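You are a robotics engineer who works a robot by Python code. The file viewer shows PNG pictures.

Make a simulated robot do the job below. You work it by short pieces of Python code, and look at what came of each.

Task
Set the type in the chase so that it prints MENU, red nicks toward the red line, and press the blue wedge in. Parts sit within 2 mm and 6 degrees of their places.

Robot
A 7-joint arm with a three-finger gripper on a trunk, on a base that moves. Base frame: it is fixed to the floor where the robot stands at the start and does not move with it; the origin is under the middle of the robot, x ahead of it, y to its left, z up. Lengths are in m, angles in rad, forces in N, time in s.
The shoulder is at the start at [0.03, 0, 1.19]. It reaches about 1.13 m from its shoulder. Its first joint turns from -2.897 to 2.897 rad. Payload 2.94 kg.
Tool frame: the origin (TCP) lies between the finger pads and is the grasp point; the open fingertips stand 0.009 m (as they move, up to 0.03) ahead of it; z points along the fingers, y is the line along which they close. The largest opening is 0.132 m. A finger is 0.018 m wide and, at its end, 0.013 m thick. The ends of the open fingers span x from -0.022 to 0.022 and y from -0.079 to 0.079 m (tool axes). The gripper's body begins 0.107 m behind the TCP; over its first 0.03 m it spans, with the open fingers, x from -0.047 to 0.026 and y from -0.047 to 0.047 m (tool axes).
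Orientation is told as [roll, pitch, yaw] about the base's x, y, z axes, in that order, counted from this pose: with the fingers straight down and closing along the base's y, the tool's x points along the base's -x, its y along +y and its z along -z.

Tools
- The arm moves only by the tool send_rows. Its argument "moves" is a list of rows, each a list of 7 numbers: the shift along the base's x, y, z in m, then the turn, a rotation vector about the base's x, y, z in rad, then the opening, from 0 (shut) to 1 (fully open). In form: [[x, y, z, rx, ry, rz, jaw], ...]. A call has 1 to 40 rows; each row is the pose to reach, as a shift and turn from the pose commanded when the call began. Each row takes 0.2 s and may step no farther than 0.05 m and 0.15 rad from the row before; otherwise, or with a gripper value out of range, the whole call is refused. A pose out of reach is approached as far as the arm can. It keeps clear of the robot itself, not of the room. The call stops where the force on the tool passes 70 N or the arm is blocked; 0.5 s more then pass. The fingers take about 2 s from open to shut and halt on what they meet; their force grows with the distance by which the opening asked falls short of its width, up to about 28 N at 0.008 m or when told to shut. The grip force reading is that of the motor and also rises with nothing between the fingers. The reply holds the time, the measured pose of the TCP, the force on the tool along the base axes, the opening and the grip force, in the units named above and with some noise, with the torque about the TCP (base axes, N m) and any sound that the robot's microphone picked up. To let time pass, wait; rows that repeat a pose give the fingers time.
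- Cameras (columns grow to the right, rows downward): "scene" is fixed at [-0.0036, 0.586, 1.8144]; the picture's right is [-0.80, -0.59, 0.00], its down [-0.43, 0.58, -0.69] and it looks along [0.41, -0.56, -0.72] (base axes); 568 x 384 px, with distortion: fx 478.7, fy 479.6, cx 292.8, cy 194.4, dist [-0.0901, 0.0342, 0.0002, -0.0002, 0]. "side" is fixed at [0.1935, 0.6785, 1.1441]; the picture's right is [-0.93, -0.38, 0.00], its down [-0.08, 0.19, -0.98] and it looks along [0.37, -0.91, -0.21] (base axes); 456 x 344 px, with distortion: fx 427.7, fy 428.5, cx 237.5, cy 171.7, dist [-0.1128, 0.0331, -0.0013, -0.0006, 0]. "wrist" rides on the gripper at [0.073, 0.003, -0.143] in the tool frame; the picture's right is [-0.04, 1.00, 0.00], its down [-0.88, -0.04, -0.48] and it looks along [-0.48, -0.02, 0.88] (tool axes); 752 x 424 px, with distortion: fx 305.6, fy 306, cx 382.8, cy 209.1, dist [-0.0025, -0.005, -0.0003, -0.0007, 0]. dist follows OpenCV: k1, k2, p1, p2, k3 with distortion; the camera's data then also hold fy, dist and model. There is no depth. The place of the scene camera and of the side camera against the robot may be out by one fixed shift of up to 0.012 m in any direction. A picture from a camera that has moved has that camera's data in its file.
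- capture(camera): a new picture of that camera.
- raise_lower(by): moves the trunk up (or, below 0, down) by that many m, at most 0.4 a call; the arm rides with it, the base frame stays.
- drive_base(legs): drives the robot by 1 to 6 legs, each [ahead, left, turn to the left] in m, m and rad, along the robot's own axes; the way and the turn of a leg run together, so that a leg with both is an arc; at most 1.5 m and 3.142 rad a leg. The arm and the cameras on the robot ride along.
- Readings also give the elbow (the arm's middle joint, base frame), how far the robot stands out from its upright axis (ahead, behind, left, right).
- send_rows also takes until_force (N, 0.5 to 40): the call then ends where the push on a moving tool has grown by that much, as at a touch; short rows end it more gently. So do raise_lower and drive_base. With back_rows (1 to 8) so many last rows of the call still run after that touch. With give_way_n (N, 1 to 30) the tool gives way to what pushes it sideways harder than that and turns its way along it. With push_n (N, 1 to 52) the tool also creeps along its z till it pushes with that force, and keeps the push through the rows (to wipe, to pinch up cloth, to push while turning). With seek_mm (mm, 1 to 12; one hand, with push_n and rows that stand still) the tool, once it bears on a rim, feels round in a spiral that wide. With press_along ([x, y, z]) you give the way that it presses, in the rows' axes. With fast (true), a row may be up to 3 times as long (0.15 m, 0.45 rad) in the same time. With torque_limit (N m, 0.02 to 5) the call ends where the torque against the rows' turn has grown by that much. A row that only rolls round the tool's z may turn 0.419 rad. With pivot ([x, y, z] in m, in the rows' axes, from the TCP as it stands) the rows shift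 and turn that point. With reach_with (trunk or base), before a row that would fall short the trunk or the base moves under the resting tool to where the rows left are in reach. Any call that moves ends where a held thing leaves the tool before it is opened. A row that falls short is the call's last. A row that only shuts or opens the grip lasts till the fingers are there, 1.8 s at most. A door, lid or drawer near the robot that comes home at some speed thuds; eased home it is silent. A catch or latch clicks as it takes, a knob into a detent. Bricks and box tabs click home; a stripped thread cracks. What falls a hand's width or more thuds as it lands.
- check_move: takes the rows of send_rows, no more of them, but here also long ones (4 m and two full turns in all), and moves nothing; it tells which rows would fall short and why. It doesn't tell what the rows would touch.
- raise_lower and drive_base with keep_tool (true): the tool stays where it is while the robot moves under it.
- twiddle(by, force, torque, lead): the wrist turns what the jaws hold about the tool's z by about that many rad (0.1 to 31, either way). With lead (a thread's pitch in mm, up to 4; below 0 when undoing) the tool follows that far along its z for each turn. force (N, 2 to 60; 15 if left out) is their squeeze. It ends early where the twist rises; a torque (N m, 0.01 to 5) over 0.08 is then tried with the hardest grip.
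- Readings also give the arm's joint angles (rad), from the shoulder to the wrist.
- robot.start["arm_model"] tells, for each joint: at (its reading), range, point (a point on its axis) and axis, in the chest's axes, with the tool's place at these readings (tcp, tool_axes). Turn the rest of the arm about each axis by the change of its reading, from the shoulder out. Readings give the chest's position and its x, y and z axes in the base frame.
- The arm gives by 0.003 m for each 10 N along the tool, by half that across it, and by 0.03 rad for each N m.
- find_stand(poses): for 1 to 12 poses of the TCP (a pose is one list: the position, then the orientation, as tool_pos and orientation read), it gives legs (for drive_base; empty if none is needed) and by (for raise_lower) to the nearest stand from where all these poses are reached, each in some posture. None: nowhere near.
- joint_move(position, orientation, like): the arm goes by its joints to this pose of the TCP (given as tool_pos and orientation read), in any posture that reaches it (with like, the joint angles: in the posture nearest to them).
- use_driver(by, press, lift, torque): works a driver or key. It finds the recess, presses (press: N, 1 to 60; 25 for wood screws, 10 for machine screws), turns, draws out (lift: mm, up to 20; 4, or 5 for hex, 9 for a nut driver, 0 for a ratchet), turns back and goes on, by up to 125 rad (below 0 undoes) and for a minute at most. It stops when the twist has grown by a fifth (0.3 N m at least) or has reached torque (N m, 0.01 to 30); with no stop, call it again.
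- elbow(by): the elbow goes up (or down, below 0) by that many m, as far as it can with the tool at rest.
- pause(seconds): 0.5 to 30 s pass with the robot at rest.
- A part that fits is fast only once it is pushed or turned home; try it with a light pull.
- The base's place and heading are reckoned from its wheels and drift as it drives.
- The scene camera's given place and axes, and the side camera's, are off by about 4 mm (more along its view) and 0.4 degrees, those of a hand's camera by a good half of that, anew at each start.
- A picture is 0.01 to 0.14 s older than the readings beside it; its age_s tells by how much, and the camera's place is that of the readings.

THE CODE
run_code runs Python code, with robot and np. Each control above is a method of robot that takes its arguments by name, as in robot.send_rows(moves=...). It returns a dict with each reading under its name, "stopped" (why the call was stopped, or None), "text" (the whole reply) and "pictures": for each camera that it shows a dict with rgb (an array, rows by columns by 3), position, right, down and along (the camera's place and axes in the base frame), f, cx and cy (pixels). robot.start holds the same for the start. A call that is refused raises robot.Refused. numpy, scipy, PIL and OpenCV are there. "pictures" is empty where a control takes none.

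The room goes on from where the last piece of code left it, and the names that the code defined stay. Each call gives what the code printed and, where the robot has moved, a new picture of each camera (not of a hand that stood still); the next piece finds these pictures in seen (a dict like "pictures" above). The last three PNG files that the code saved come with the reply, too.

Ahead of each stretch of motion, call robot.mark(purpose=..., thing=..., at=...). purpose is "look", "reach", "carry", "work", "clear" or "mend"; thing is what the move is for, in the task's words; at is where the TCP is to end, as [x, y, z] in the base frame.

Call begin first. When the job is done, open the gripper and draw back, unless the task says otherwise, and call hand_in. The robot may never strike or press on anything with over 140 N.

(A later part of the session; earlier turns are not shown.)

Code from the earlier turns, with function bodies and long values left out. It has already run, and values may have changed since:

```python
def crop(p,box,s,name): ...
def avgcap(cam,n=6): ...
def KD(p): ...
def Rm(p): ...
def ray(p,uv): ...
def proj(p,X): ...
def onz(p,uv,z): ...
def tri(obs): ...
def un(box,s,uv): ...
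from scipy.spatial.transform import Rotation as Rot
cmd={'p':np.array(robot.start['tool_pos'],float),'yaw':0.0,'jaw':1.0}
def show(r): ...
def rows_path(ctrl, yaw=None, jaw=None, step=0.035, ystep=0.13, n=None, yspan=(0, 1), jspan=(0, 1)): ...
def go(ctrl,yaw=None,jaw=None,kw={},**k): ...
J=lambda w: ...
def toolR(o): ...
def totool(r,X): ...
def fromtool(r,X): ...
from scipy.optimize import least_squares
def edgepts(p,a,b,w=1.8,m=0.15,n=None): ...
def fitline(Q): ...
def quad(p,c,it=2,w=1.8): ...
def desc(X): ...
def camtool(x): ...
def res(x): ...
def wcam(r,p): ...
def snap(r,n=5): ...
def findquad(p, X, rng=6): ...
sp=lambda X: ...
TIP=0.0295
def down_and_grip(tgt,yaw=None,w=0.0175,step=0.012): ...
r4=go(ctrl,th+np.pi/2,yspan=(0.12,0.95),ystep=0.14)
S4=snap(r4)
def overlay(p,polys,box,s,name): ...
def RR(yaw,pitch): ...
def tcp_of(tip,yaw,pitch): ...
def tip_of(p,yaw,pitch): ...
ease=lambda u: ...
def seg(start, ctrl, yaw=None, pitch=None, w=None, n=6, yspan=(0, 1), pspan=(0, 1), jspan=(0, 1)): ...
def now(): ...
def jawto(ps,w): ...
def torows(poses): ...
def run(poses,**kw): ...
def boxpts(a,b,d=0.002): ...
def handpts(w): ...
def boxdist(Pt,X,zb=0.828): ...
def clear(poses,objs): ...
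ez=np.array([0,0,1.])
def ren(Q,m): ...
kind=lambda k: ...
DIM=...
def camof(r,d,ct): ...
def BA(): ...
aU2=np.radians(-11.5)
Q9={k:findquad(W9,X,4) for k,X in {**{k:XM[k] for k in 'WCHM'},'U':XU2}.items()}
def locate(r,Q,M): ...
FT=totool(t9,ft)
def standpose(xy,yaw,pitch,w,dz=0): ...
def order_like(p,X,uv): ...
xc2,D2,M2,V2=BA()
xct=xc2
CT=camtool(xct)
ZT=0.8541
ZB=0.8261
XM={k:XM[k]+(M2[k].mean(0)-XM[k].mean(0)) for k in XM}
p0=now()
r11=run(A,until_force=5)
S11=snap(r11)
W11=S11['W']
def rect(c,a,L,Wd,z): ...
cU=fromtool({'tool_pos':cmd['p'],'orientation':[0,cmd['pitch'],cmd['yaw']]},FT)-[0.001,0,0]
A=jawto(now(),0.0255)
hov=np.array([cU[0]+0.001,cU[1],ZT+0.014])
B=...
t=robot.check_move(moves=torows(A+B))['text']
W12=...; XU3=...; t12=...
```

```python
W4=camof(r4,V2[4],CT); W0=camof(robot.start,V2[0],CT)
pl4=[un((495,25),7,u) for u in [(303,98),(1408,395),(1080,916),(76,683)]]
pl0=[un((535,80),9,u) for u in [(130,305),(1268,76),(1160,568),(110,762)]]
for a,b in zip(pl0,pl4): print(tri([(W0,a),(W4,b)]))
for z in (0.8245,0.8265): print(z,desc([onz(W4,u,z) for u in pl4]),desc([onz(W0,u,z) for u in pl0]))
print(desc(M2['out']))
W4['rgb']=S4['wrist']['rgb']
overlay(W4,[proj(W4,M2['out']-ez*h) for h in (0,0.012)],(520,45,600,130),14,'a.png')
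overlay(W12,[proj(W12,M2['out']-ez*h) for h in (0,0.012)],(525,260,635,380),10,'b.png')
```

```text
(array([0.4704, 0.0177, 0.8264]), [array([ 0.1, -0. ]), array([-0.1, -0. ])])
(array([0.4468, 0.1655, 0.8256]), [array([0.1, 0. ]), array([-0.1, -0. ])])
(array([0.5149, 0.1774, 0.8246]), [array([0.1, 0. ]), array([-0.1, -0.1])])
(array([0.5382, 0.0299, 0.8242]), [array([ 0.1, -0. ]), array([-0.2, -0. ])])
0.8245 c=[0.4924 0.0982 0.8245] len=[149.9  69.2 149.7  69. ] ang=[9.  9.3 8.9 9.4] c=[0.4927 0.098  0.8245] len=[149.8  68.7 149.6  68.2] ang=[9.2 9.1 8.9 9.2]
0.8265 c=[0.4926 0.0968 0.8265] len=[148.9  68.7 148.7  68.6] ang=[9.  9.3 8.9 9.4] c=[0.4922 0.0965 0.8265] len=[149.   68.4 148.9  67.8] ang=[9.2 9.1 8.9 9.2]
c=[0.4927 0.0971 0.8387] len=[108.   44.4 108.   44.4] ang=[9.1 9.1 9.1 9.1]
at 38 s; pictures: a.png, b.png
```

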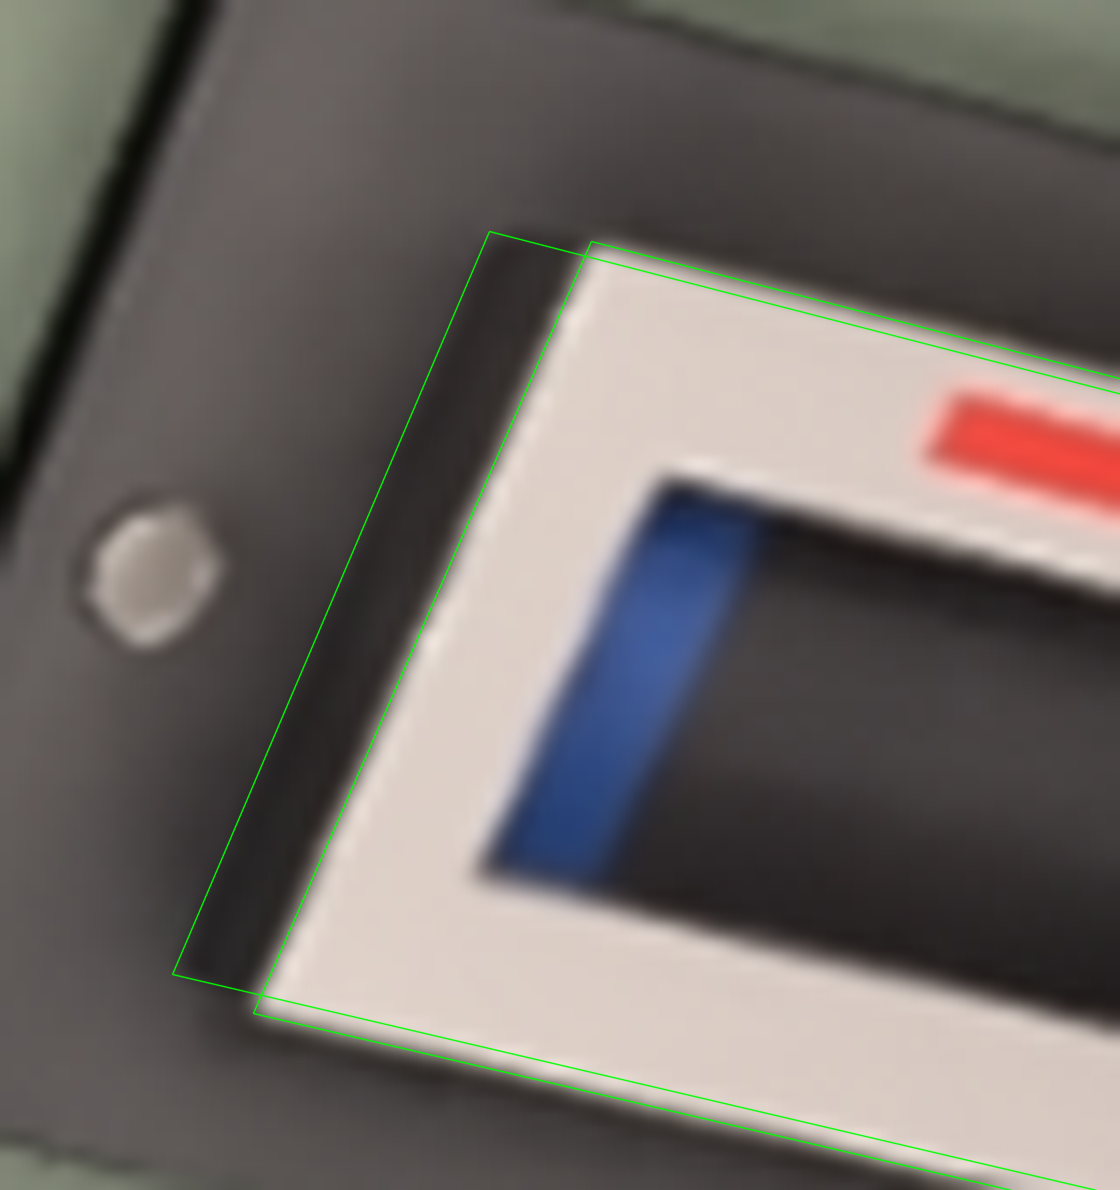

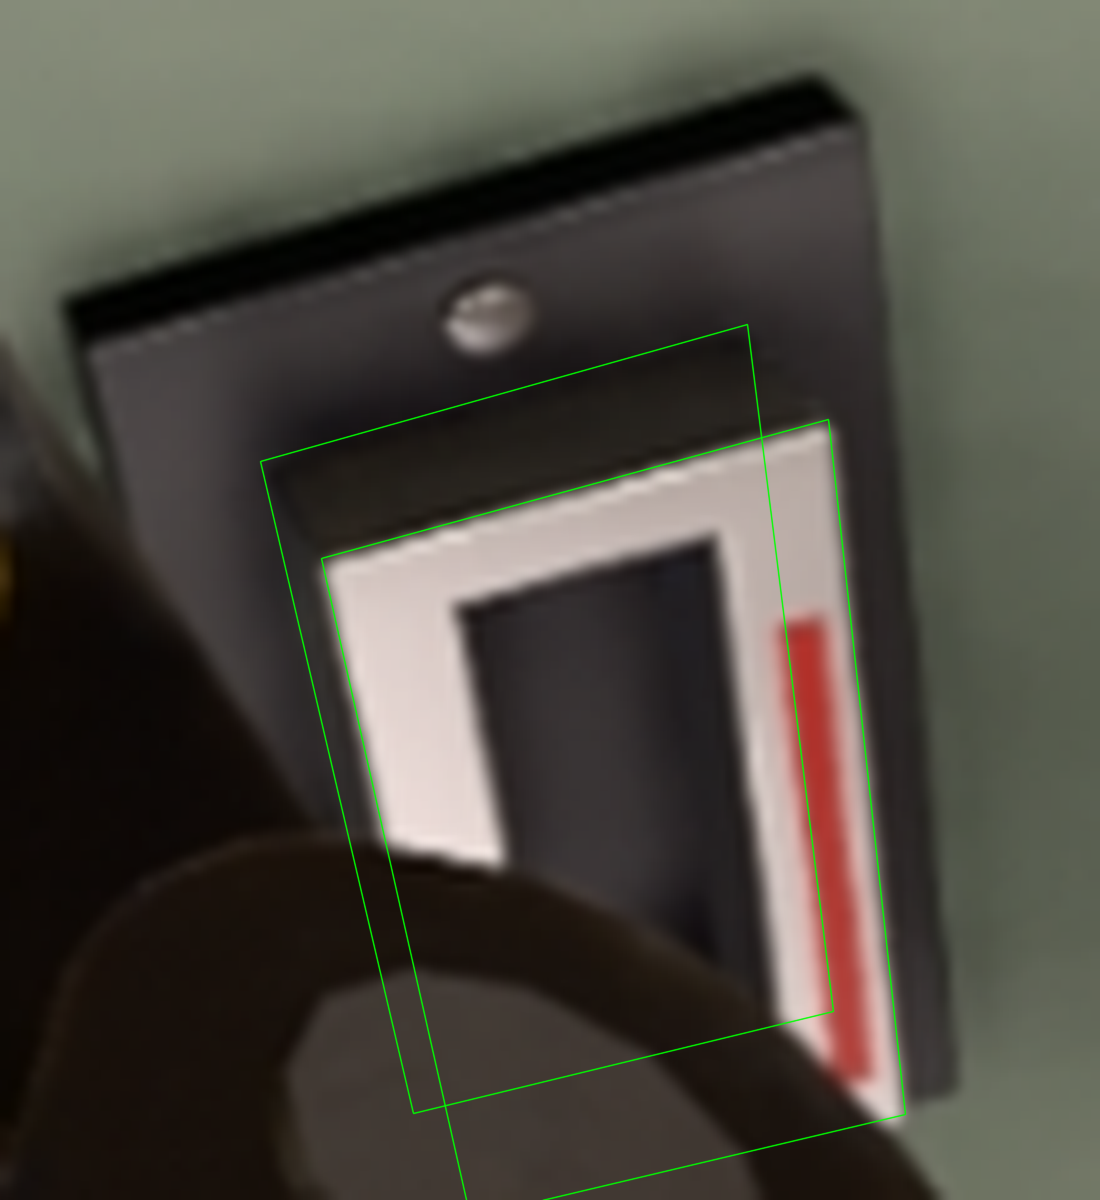

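```python
XM['out']=M2['out']; XM['in']=M2['in']; GD=0.013
def aim(t,X,z):
    # commanded fingertip place that centres the hand on X
    d=X.mean(0)-fromtool(t,[0,0,TIP]); p=now()[0]+d; p[2]=z; return p
g=aim(t12,XU3,ZT-GD); print(g)
A=seg(now(),[[g[0],g[1],g[2]+0.018],g],n=5); A+=jawto(A[-1],0.0125)*2
print(clear(A[:-2],{k:XM[k] for k in 'WM'}))
robot.mark(purpose='reach',thing='type U',at=[float(v) for v in tcp_of(*A[-1][:3])])
r13=run(A)
def look(r,keys,rng=4):
    S=snap(r); W=S['W']; Q={k:findquad(W,XM[k],rng) for k in keys}
    t=locate(r,Q,XM); S['W']=wcam(t,S['wrist']); S['t']=t; S['Q']=Q; return S
S13=look(r13,'CHNA')
def held(S,X0,z):
    q=findquad(S['W'],X0,3); X=np.array([onz(S['W'],u,z) for u in q]); H=totool(S['t'],X); print('held',desc(H)); return q,H
qU,HU=held(S13,rect(XU3.mean(0),aU2,.0215,.0175,ZT),ZT)
overlay(S13['W'],[qU],(310,120,460,250),8,'a.png')
```

```text
[ 0.6392 -0.1313  0.8411]
{'W': 15.0, 'M': 18.7, 'board': 12.6}
{'stopped': None, 'clock': 40.8, 'tool_pos': [0.6396, -0.1303, 0.8707], 'orientation': [-0.003, 0.003, 1.365], 'force': [-0.3, 0.9, 0.3], 'torque': [0.01, 0.04, 0.0], 'finger_gap': 0.0218, 'grip_force': 25.2, 'joint angles': [0.216, 0.494, 0.578, 1.431, 0.002, 0.618, -1.585]}
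  > mean force: [-0.03, 0.29, 0.11]
cmd {'p': array([ 0.6392, -0.1313,  0.8706]), 'yaw': np.float64(1.3700834628155487), 'jaw': 0.0944822373393802, 'pitch': np.float64(0.0)}
cam in tool [ 0.0723  0.0033 -0.1425] [-0.0014  0.063  -0.0173]
locate d [-0.5 -0.2  0.3 -1.9  0.   1.1] rms 0.85 true-cmd [-0.1  0.9  0.4] [-0.19  0.28 78.27]
held c=[ 0.0008 -0.0001  0.0169] len=[17.8 21.9 17.7 20.9] ang=[-2.7 -0.3  0.5 -0.3]
at 41 s; pictures: scene, wrist, side, a.png
```

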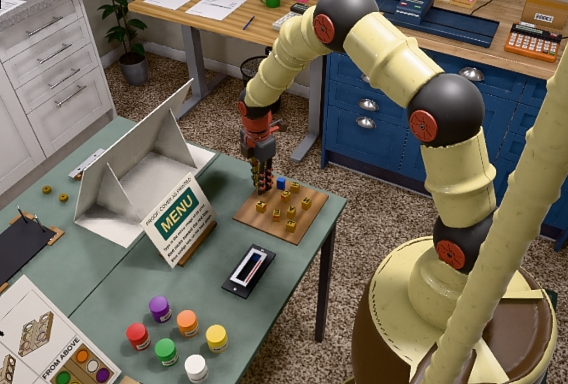

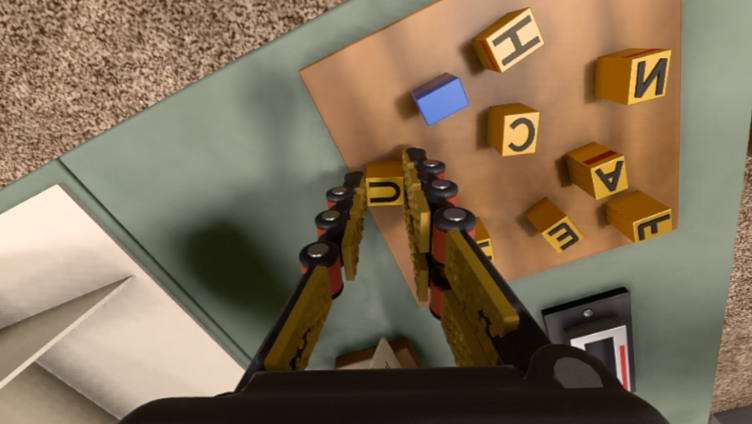

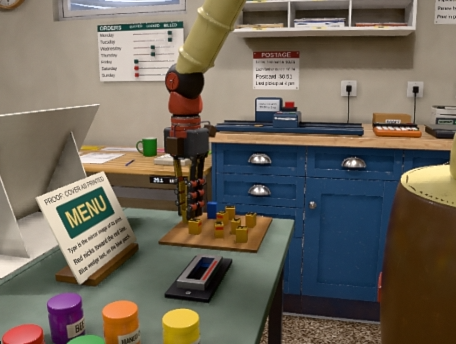

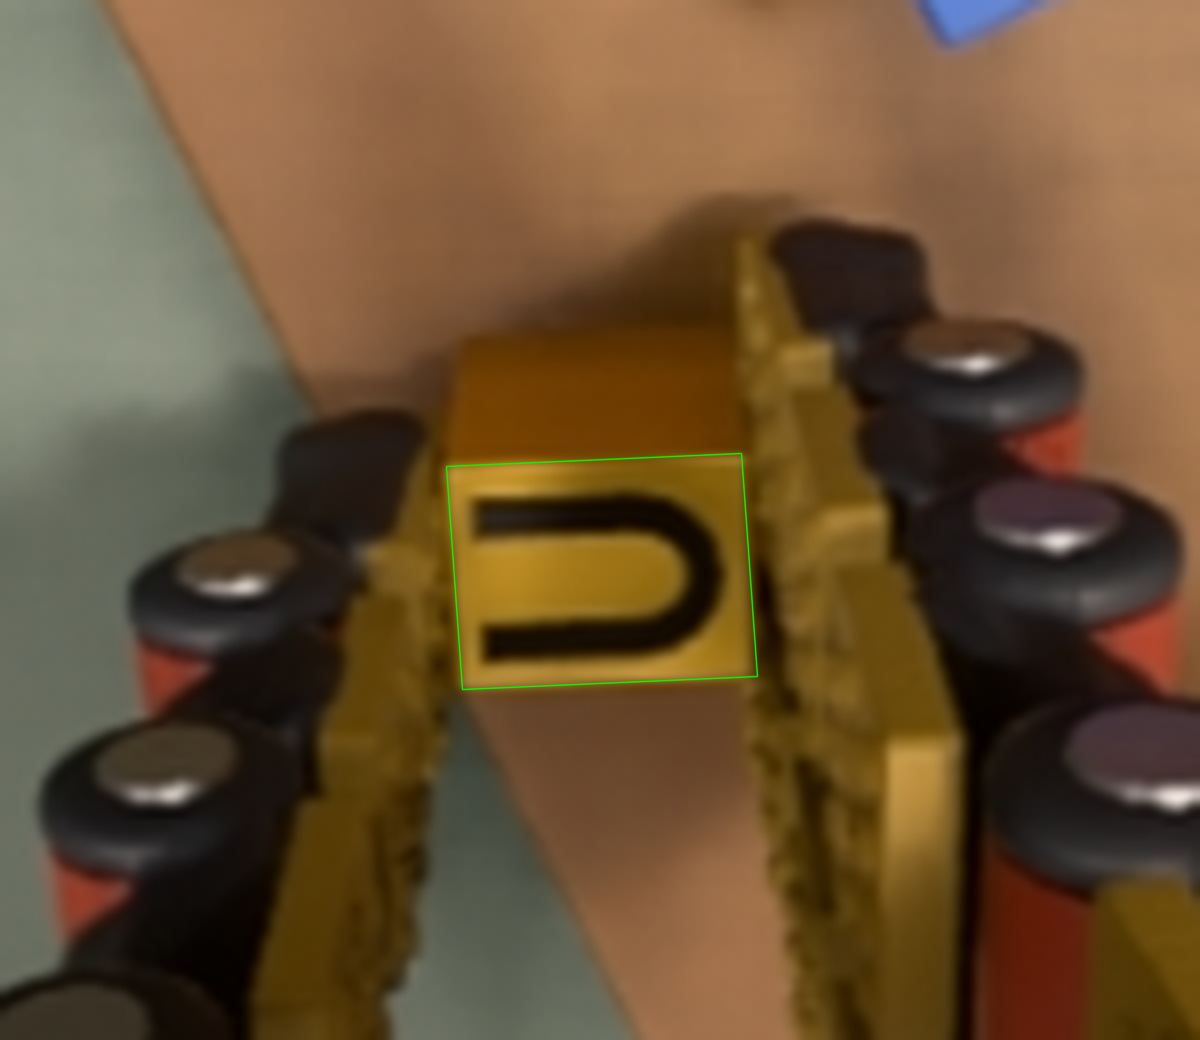

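```python
CC=(M2['in'].mean(0)+M2['out'].mean(0))/2; ZR=0.8383; CC[2]=ZR; th=np.radians(9.1)
ea=np.array([np.cos(th),np.sin(th),0]); el=np.array([-np.sin(th),np.cos(th),0])
def ch(l,a=0,z=ZR): p=CC+el*l+ea*a; p[2]=z; return p
def toch(X): d=np.array(X)-CC; return np.stack([d@el,d@ea,d@ez],-1)*1000
hov=ch(0.031,0,0.8615); p0=now()
A=seg(p0,[p0[0]+[0,0,0.07],[0.66,-0.07,0.875],[0.58,0.03,0.87],hov+ez*0.025,hov],th+np.pi/2,n=17,yspan=(0.2,0.9))
foot_clear=min(boxdist(boxpts([-.009,-.011,.044],[.009,.011,.045])@toolR([0,p,y]).T+tcp_of(t,y,p),XM['M']) for t,y,p,w in A)
print(clear([(a[0],a[1],a[2],0.022) for a in A],{k:XM[k] for k in 'WME'}),foot_clear); print(np.array([a[0] for a in A]))
robot.mark(purpose='carry',thing='type U',at=[float(v) for v in ch(0.035,0,0.8708)])
r14=run(A)
S14=snap(r14); W14=S14['W']
overlay(W14,[qU,proj(W14,XM['in']),proj(W14,XM['out'])],(290,40,490,240),6,'a.png')
```

```text
{'W': 16.0, 'M': 24.9, 'E': 48.7, 'board': 21.7} 0.013680130374723291
[[ 0.6393 -0.1309  0.8502]
 [ 0.6399 -0.1276  0.8628]
 [ 0.6402 -0.1167  0.875 ]
 [ 0.6374 -0.0984  0.8807]
 [ 0.6312 -0.0775  0.882 ]
 [ 0.622  -0.0555  0.8815]
 [ 0.6106 -0.0332  0.8804]
 [ 0.5974 -0.0108  0.8793]
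 [ 0.583   0.011   0.8782]
 [ 0.5679  0.0322  0.8774]
 [ 0.5527  0.0522  0.8767]
 [ 0.5378  0.0707  0.876 ]
 [ 0.5238  0.0875  0.8751]
 [ 0.511   0.1023  0.8738]
 [ 0.5     0.1146  0.8718]
 [ 0.4916  0.1238  0.8681]
 [ 0.4878  0.1279  0.8615]]
{'stopped': None, 'clock': 45.2, 'tool_pos': [0.4894, 0.1276, 0.8909], 'orientation': [0.0, 0.002, 1.728], 'force': [0.0, 0.0, -0.3], 'torque': [-0.02, 0.04, -0.03], 'finger_gap': 0.0218, 'grip_force': 24.8, 'joint angles': [-0.278, 0.176, 0.707, 1.805, -0.01, 0.436, -1.44]}
cmd {'p': array([0.4878, 0.1279, 0.891 ]), 'yaw': np.float64(1.7296212887263804), 'jaw': np.float64(0.0944822373393802), 'pitch': np.float64(0.0)}
cam in tool [ 0.0731  0.0023 -0.1422] [ 0.0508 -0.0691 -0.0681]
at 45 s; pictures: scene, wrist, side, a.png
```

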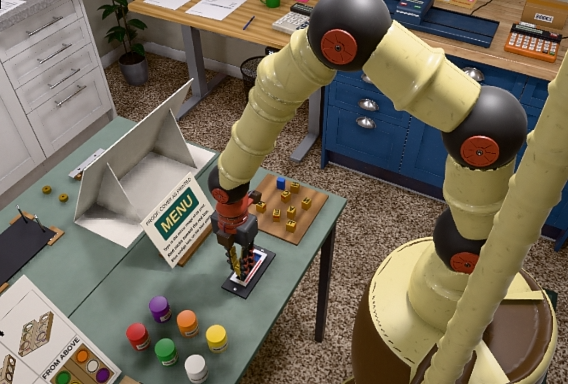

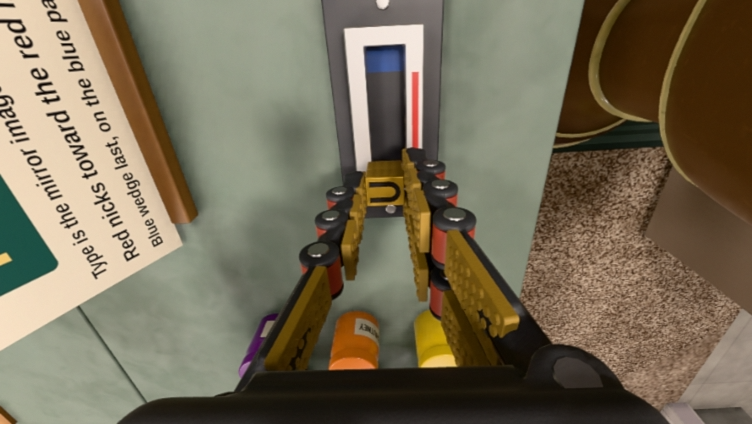

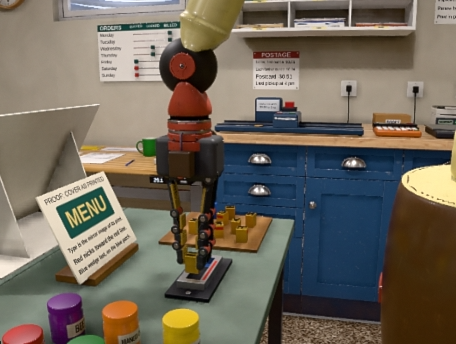

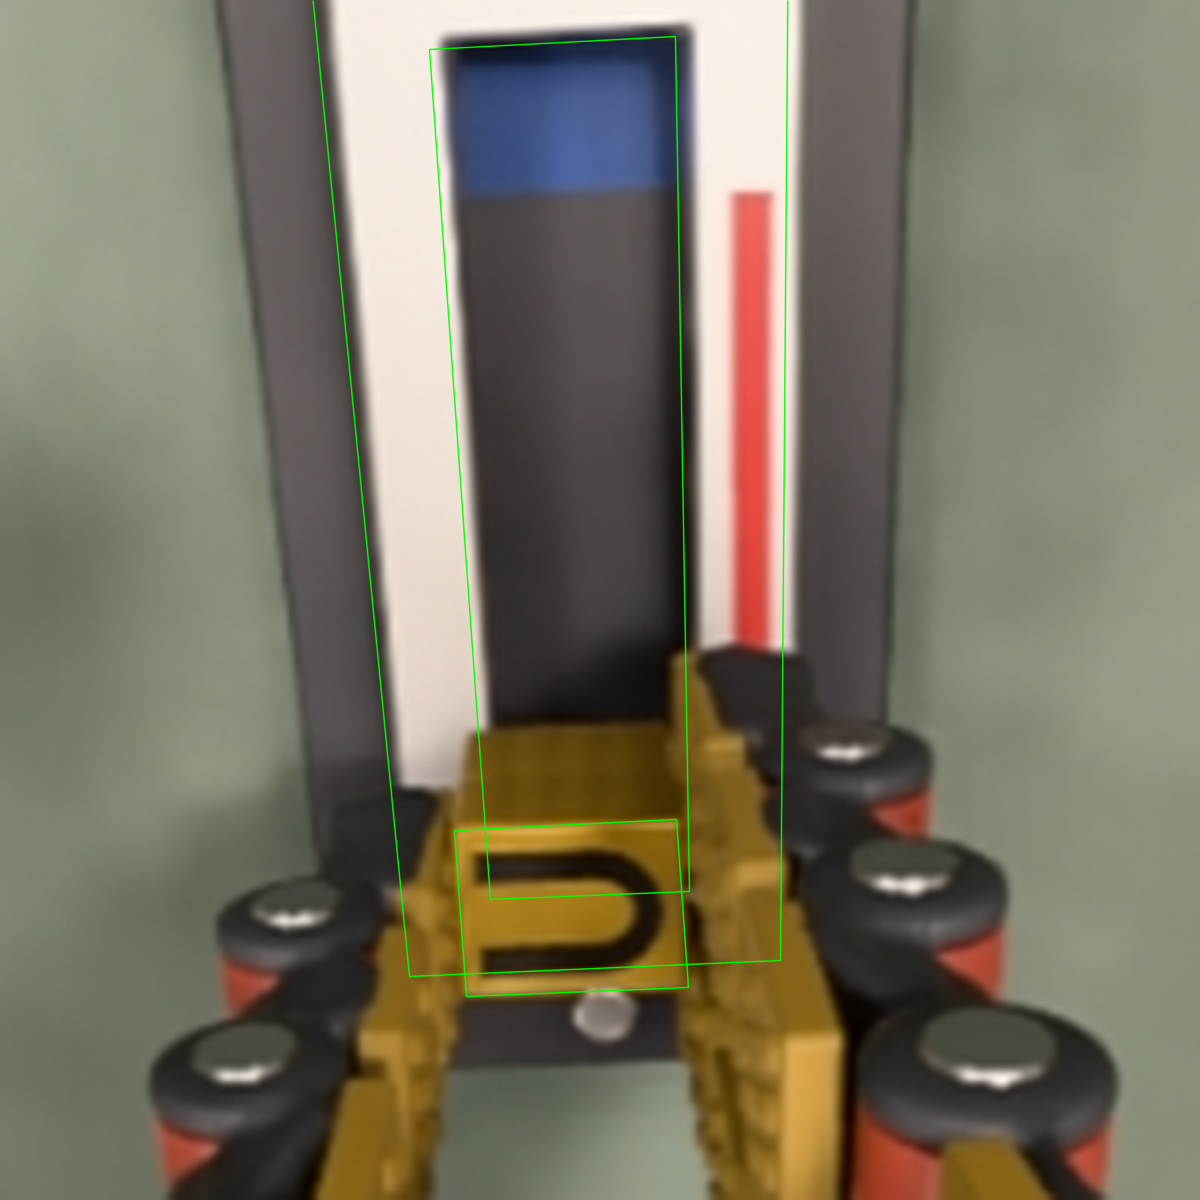

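```python
def chase_edges(l0,l1,ends=(-1,),inner=True,l1r=None):
    E=[]
    for hw in ((0.0222,0.0118) if inner else (0.0222,)):
        for s in (-1,1): E.append((ch(l0,s*hw),ch(l1 if s>0 or l1r is None else l1r,s*hw)))
    for s in ends:
        E.append((ch(s*0.0542,-0.021),ch(s*0.0542,0.021)))
        if inner: E.append((ch(s*0.0442,-0.011),ch(s*0.0442,0.011)))
    return E
def locch(S,E):
    r=S['r']; d=np.zeros(6)
    for w in (4.5,2.5,2):
        W=camof(r,d,CT); obs=[edgepts(S['wrist'],*proj(W,e),w=w,m=0.06,n=14) for e in E]
        def f(d):
            W=camof(r,d,CT); o=[]
            for e,q in zip(E,obs):
                a,b=proj(W,e); t=(b-a)/np.linalg.norm(b-a); o.append((q-a)@np.array([-t[1],t[0]])/0.6)
            return np.r_[np.concatenate(o),d[:2]/.0015,d[2]/.0006,d[3:5]/.002,d[5]/.005]
        s=least_squares(f,d,x_scale=1e-3,loss='soft_l1',f_scale=1); d=s.x
    t={'tool_pos':np.array(r['tool_pos'])+d[:3],'orientation':(Rot.from_rotvec(d[3:])*Rot.from_euler('xyz',r['orientation'])).as_euler('xyz')}
    k=np.cumsum([0]+[len(q) for q in obs])
    print('d',np.round(d*1000,1),'edge res px',[round(float(s.fun[k[i]:k[i+1]].mean()*.6),2) for i in range(len(E))],'true-cmd',np.round((t['tool_pos']-cmd['p'])*1000,1),np.round(np.degrees(t['orientation']),2))
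    S['t']=t; S['W']=wcam(t,S['wrist']); print('tip in chase',toch(fromtool(t,[0,0,TIP]))); return t
t14=locch(S14,chase_edges(-0.043,0.015)); W14=S14['W']
print('top',toch(fromtool(t14,HU)).mean(0),'foot',toch(fromtool(t14,HU+[0,0,.028])))
print('foot edge seen',toch([onz(W14,un((290,40),6,u),0.846) for u in [(470,733),(668,725)]]))
print('blue edge',toch([onz(W14,un((290,40),6,u),ZB) for u in [(470,195),(665,186),(470,68),(655,58)]]),'red',toch([onz(W14,un((290,40),6,u),ZR) for u in [(733,192),(773,192)]]))
overlay(W14,[qU,proj(W14,fromtool(t14,HU+[0,0,.028])),proj(W14,XM['in']),proj(W14,XM['out'])],(310,10,470,220),6,'a.png')
```

```text
d [ 1.2  0.6  0.5 -0.5 -0.1  1.6] edge res px [0.12, -0.0, -0.33, 0.19, -0.73, 0.84] true-cmd [2.8 0.4 0.4] [-0.    0.14 99.1 ]
tip in chase [30.8554  2.7918 23.5534]
top [30.1022  2.9152 36.1204] foot [[21.1115 -7.3687  8.1332]
 [38.8416 -8.2202  8.1792]
 [38.9565 13.6993  8.1061]
 [21.2231 13.554   8.0635]]
foot edge seen [[21.7611 13.4321  7.7   ]
 [21.8349 -7.985   7.7   ]]
blue edge [[-29.9627  10.7045 -12.2   ]
 [-29.8746  -9.6566 -12.2   ]
 [-41.7266   9.8692 -12.2   ]
 [-41.7511  -8.8949 -12.2   ]] red [[-29.8815 -15.7669   0.    ]
 [-29.7002 -19.6926   0.    ]]
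at 45 s; pictures: a.png
```

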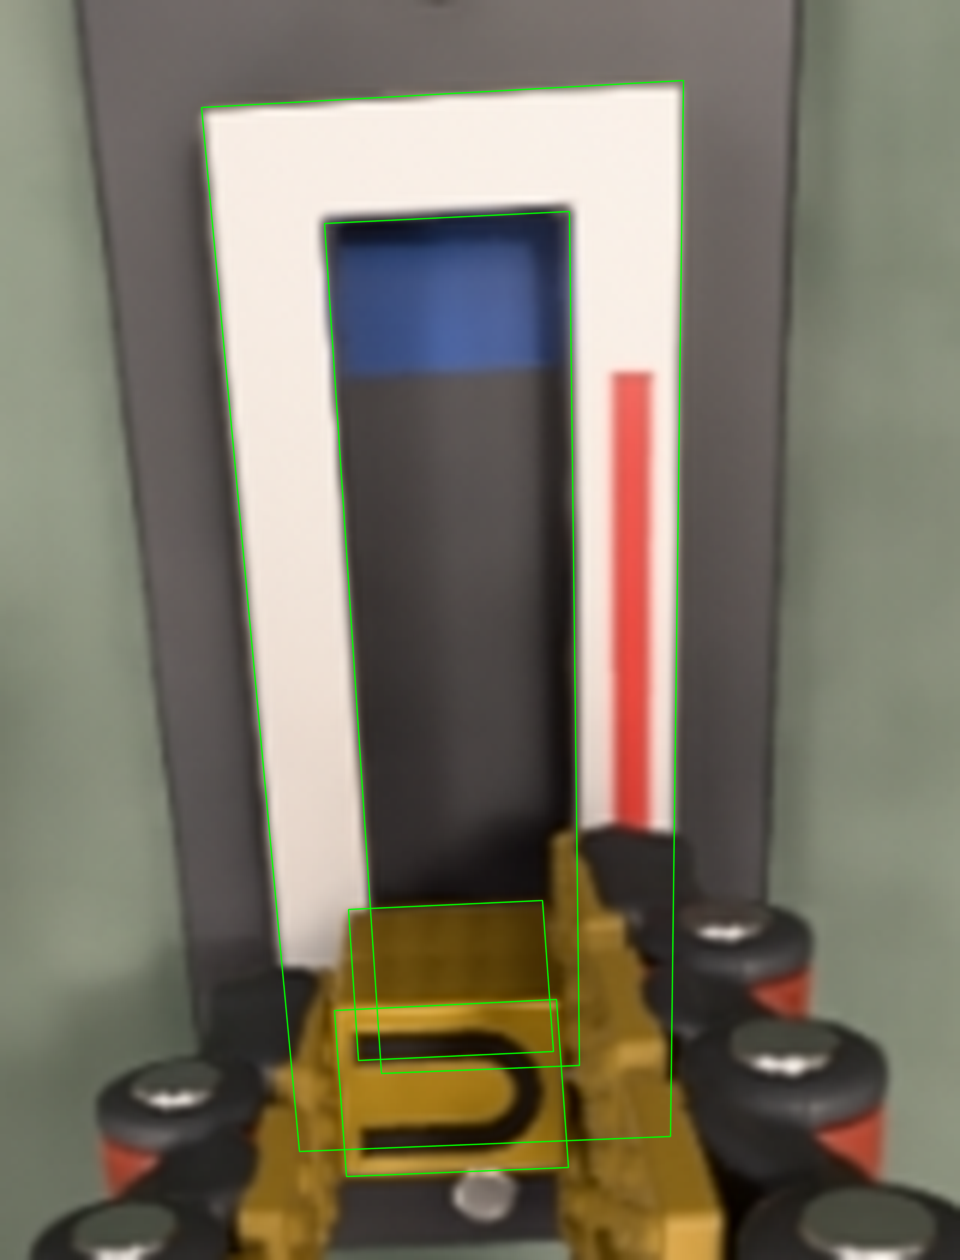

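```python
def rel(l=0,a=0,z=0): return now()[0]+(el*l+ea*a+ez*z)/1000
robot.mark(purpose='carry',thing='type U',at=[float(v) for v in rel(5,-2.8,-20)+ez*TIP])
A=seg(now(),[rel(0.7,-2.8,-1.5),rel(1,-2.8,-5.5)],n=3)
r15=run(A); S15=snap(r15); t15=locch(S15,chase_edges(-0.043,0.012)); W15=S15['W']
print('foot',toch(fromtool(t15,HU+[0,0,.028])).mean(0))
overlay(W15,[qU,proj(W15,XM['in']),proj(W15,XM['out'])],(310,10,470,220),6,'a.png')
```

```text
{'stopped': None, 'clock': 46.1, 'tool_pos': [0.4857, 0.1294, 0.8847], 'orientation': [0.0, 0.002, 1.728], 'force': [-0.1, 0.8, -0.5], 'torque': [0.02, -0.01, 0.03], 'finger_gap': 0.0218, 'grip_force': 25.1, 'joint angles': [-0.283, 0.18, 0.716, 1.81, -0.012, 0.421, -1.433]}
cmd {'p': array([0.4849, 0.1284, 0.8855]), 'yaw': np.float64(1.7296212887263804), 'jaw': np.float64(0.0944822373393802), 'pitch': np.float64(0.0)}
cam in tool [ 0.0736  0.0038 -0.1414] [ 0.0732 -0.0409 -0.0307]
d [ 0.2 -0.2  1.  -0.7 -0.1  1.4] edge res px [0.13, -0.02, -0.33, 0.19, -0.81, 0.95] true-cmd [1.  0.8 0.2] [ 0.    0.15 99.09]
tip in chase [32.5897 -1.6915 17.8701]
foot [31.7641 -1.5685  2.4373]
at 46 s; pictures: scene, wrist, side, a.png
```

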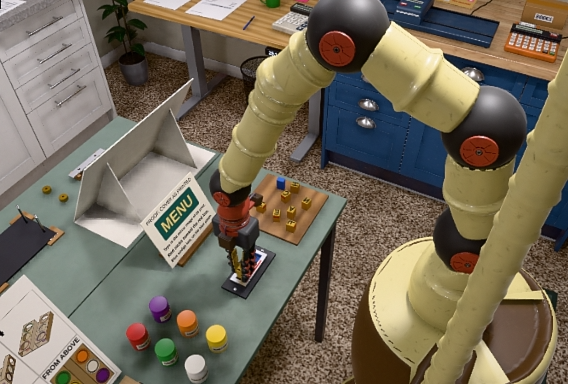

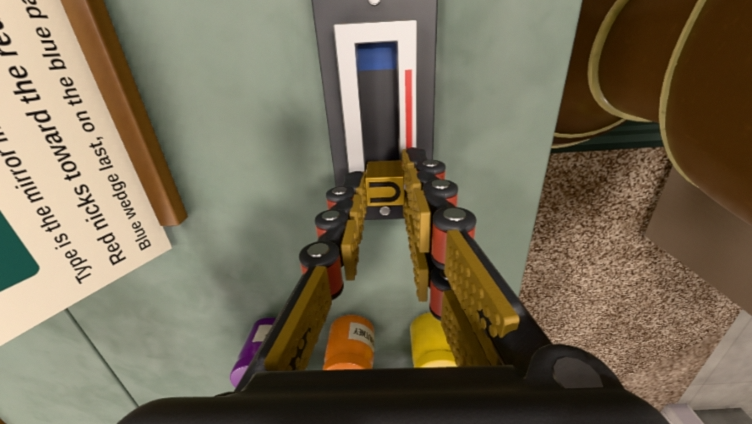

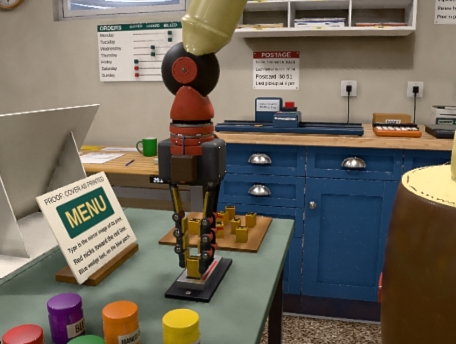

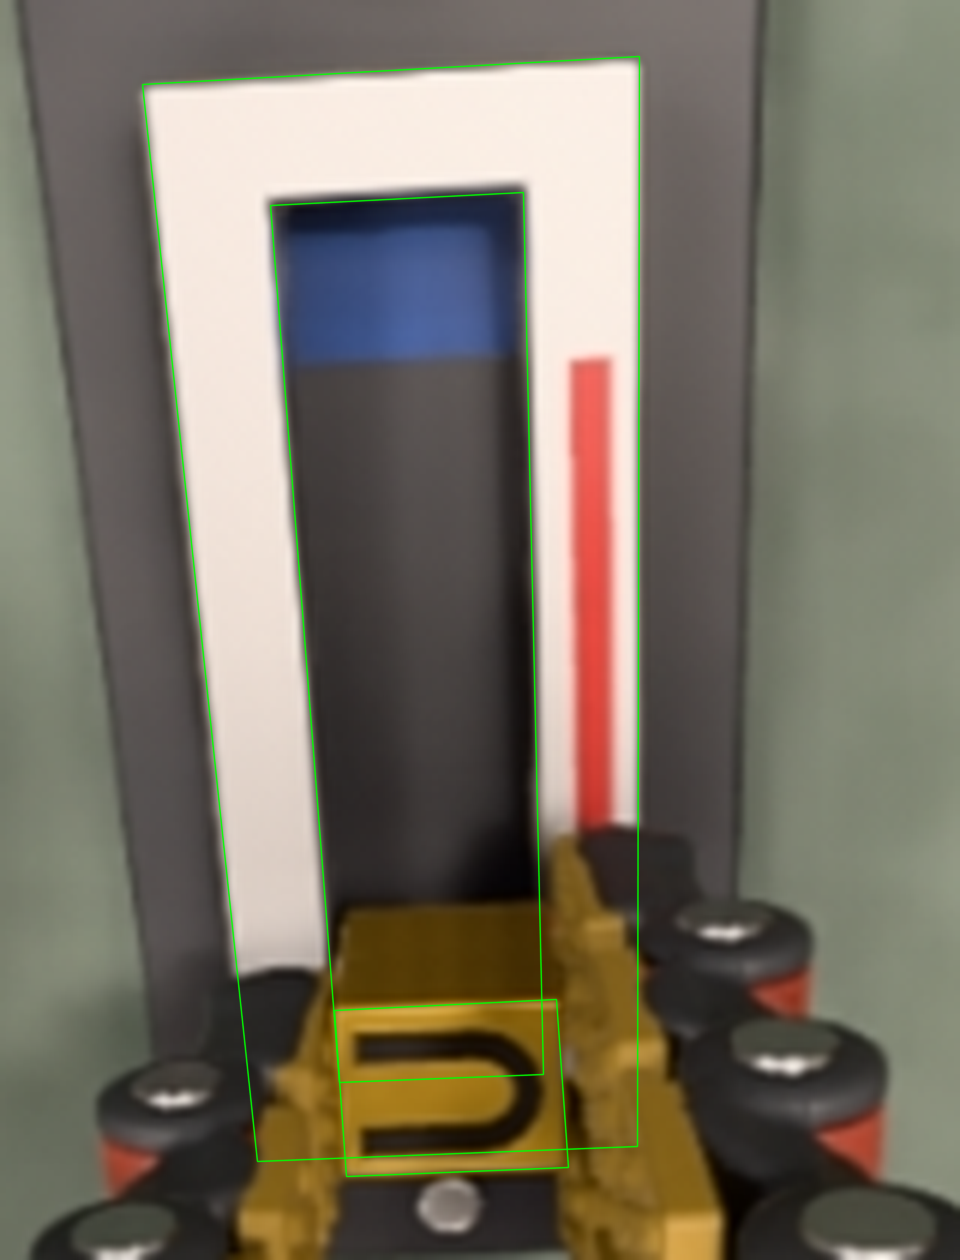

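```python
def line(pts):
    t,y,p,w=now(); return [(np.array(q),y,p,w) for q in pts]
A=line([rel(0,1.0,-0.4),rel(0,1.4,-1.0),rel(0,1.4,-2.2),rel(0,1.4,-4),rel(0.3,1.4,-6.5),rel(0.8,1.4,-9),rel(1.4,1.4,-11.5),rel(2.0,1.4,-13)])
r16=run(A,until_force=5); S16=snap(r16); t16=locch(S16,chase_edges(-0.043,0.008)); W16=S16['W']
print('foot',toch(fromtool(t16,HU+[0,0,.028])).mean(0))
overlay(W16,[qU,proj(W16,XM['in']),proj(W16,XM['out'])],(310,0,470,220),6,'a.png')
crop(S16['side'],(150,220,250,310),10,'b.png')
```

```text
{'stopped': None, 'clock': 48.2, 'tool_pos': [0.4856, 0.1306, 0.8721], 'orientation': [0.0, 0.002, 1.728], 'force': [-0.2, -0.4, 0.1], 'torque': [-0.01, 0.0, 0.0], 'finger_gap': 0.0218, 'grip_force': 24.8, 'joint angles': [-0.286, 0.204, 0.726, 1.794, -0.012, 0.401, -1.429]}
cmd {'p': array([0.4859, 0.1306, 0.8725]), 'yaw': np.float64(1.7296212887263804), 'jaw': np.float64(0.0944822373393802), 'pitch': np.float64(0.0)}
cam in tool [ 0.0732  0.001  -0.143 ] [-0.004  -0.0127 -0.0649]
d [ 1.8  0.7  1.3 -0.7 -0.1  2.1] edge res px [0.1, -0.04, -0.3, 0.23, -0.91, 1.12] true-cmd [1.4 0.7 0.9] [-0.    0.16 99.13]
tip in chase [34.3815  0.1207  5.6008]
foot [33.5551  0.2455 -9.8319]
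at 48 s; pictures: scene, wrist, side, a.png, b.png
```

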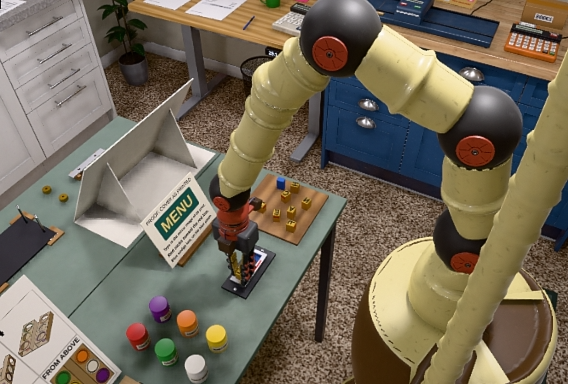

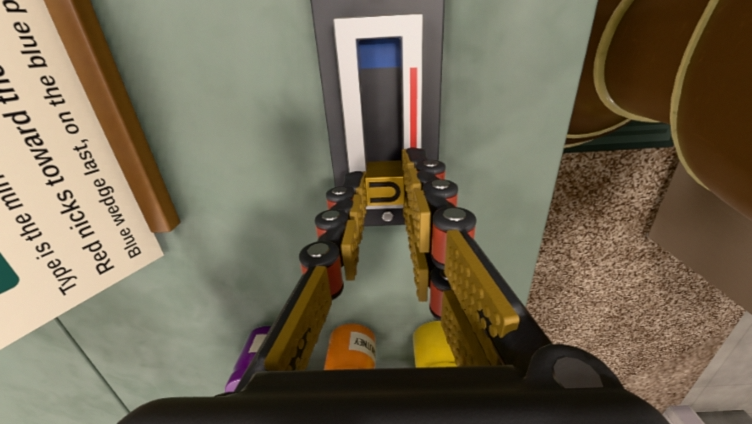

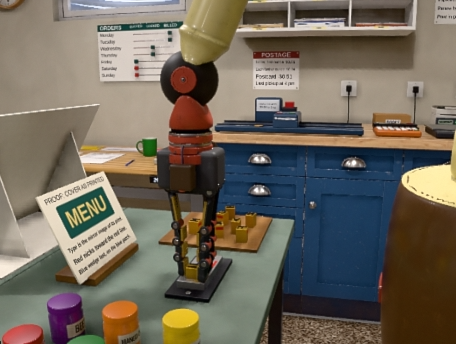

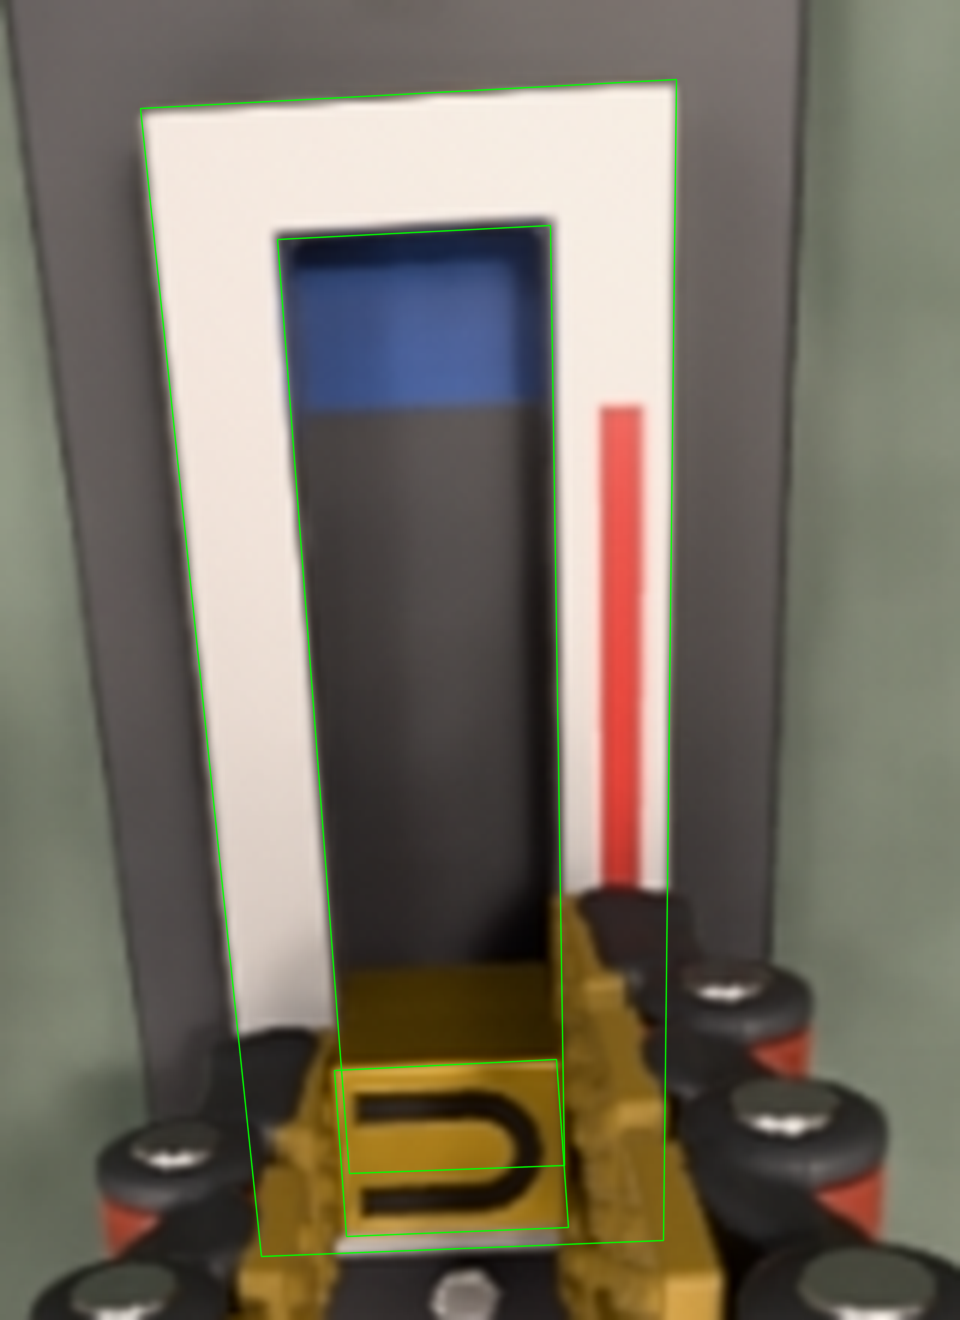

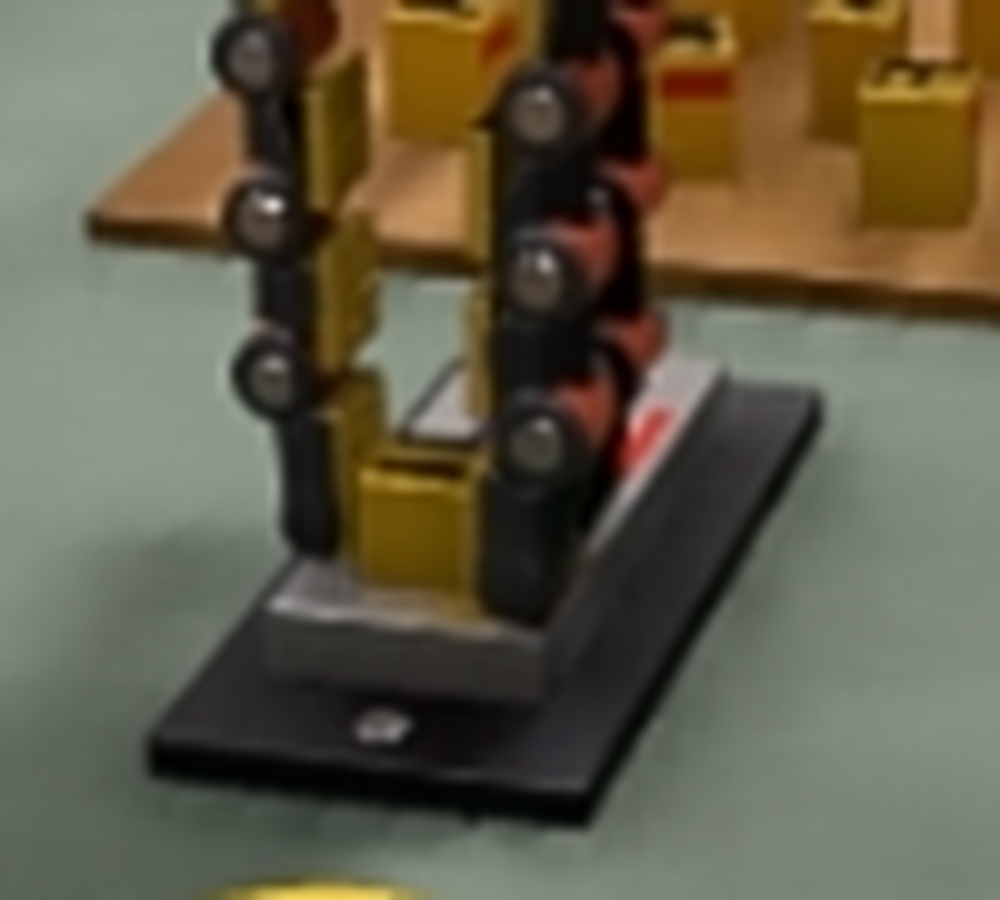

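```python
A=line([rel(0.8,0.1,-0.6),rel(1.5,0.2,-1.2),rel(1.5,0.2,-2.1)]); A+=[A[-1]]*2
r17=run(A,until_force=6); S17=snap(r17); t17=locch(S17,chase_edges(-0.043,0.008)); W17=S17['W']
print('foot',toch(fromtool(t17,HU+[0,0,.028])).mean(0))
overlay(W17,[qU],(330,120,450,240),8,'a.png')
```

```text
{'stopped': None, 'clock': 49.4, 'tool_pos': [0.4854, 0.131, 0.8712], 'orientation': [-0.003, 0.003, 1.731], 'force': [1.1, -1.7, 0.8], 'torque': [-0.04, -0.09, 0.02], 'finger_gap': 0.0218, 'grip_force': 25.0, 'joint angles': [-0.293, 0.204, 0.728, 1.796, -0.019, 0.394, -1.419]}
  > mean force: [1.52, -1.29, -0.11]
cmd {'p': array([0.4859, 0.1321, 0.8704]), 'yaw': np.float64(1.7296212887263804), 'jaw': np.float64(0.0944822373393802), 'pitch': np.float64(0.0)}
cam in tool [ 0.0715  0.0023 -0.1429] [ 0.0137 -0.2109 -0.1652]
d [ 0.9  1.7  0.5 -0.6 -0.1  1.2] edge res px [0.1, 0.0, -0.34, 0.22, -0.89, 1.12] true-cmd [0.4 0.6 1.3] [-0.17  0.21 99.24]
tip in chase [35.8894 -0.6604  3.9123]
foot [ 35.0496  -0.4885 -11.5192]
at 49 s; pictures: scene, wrist, side, a.png
```

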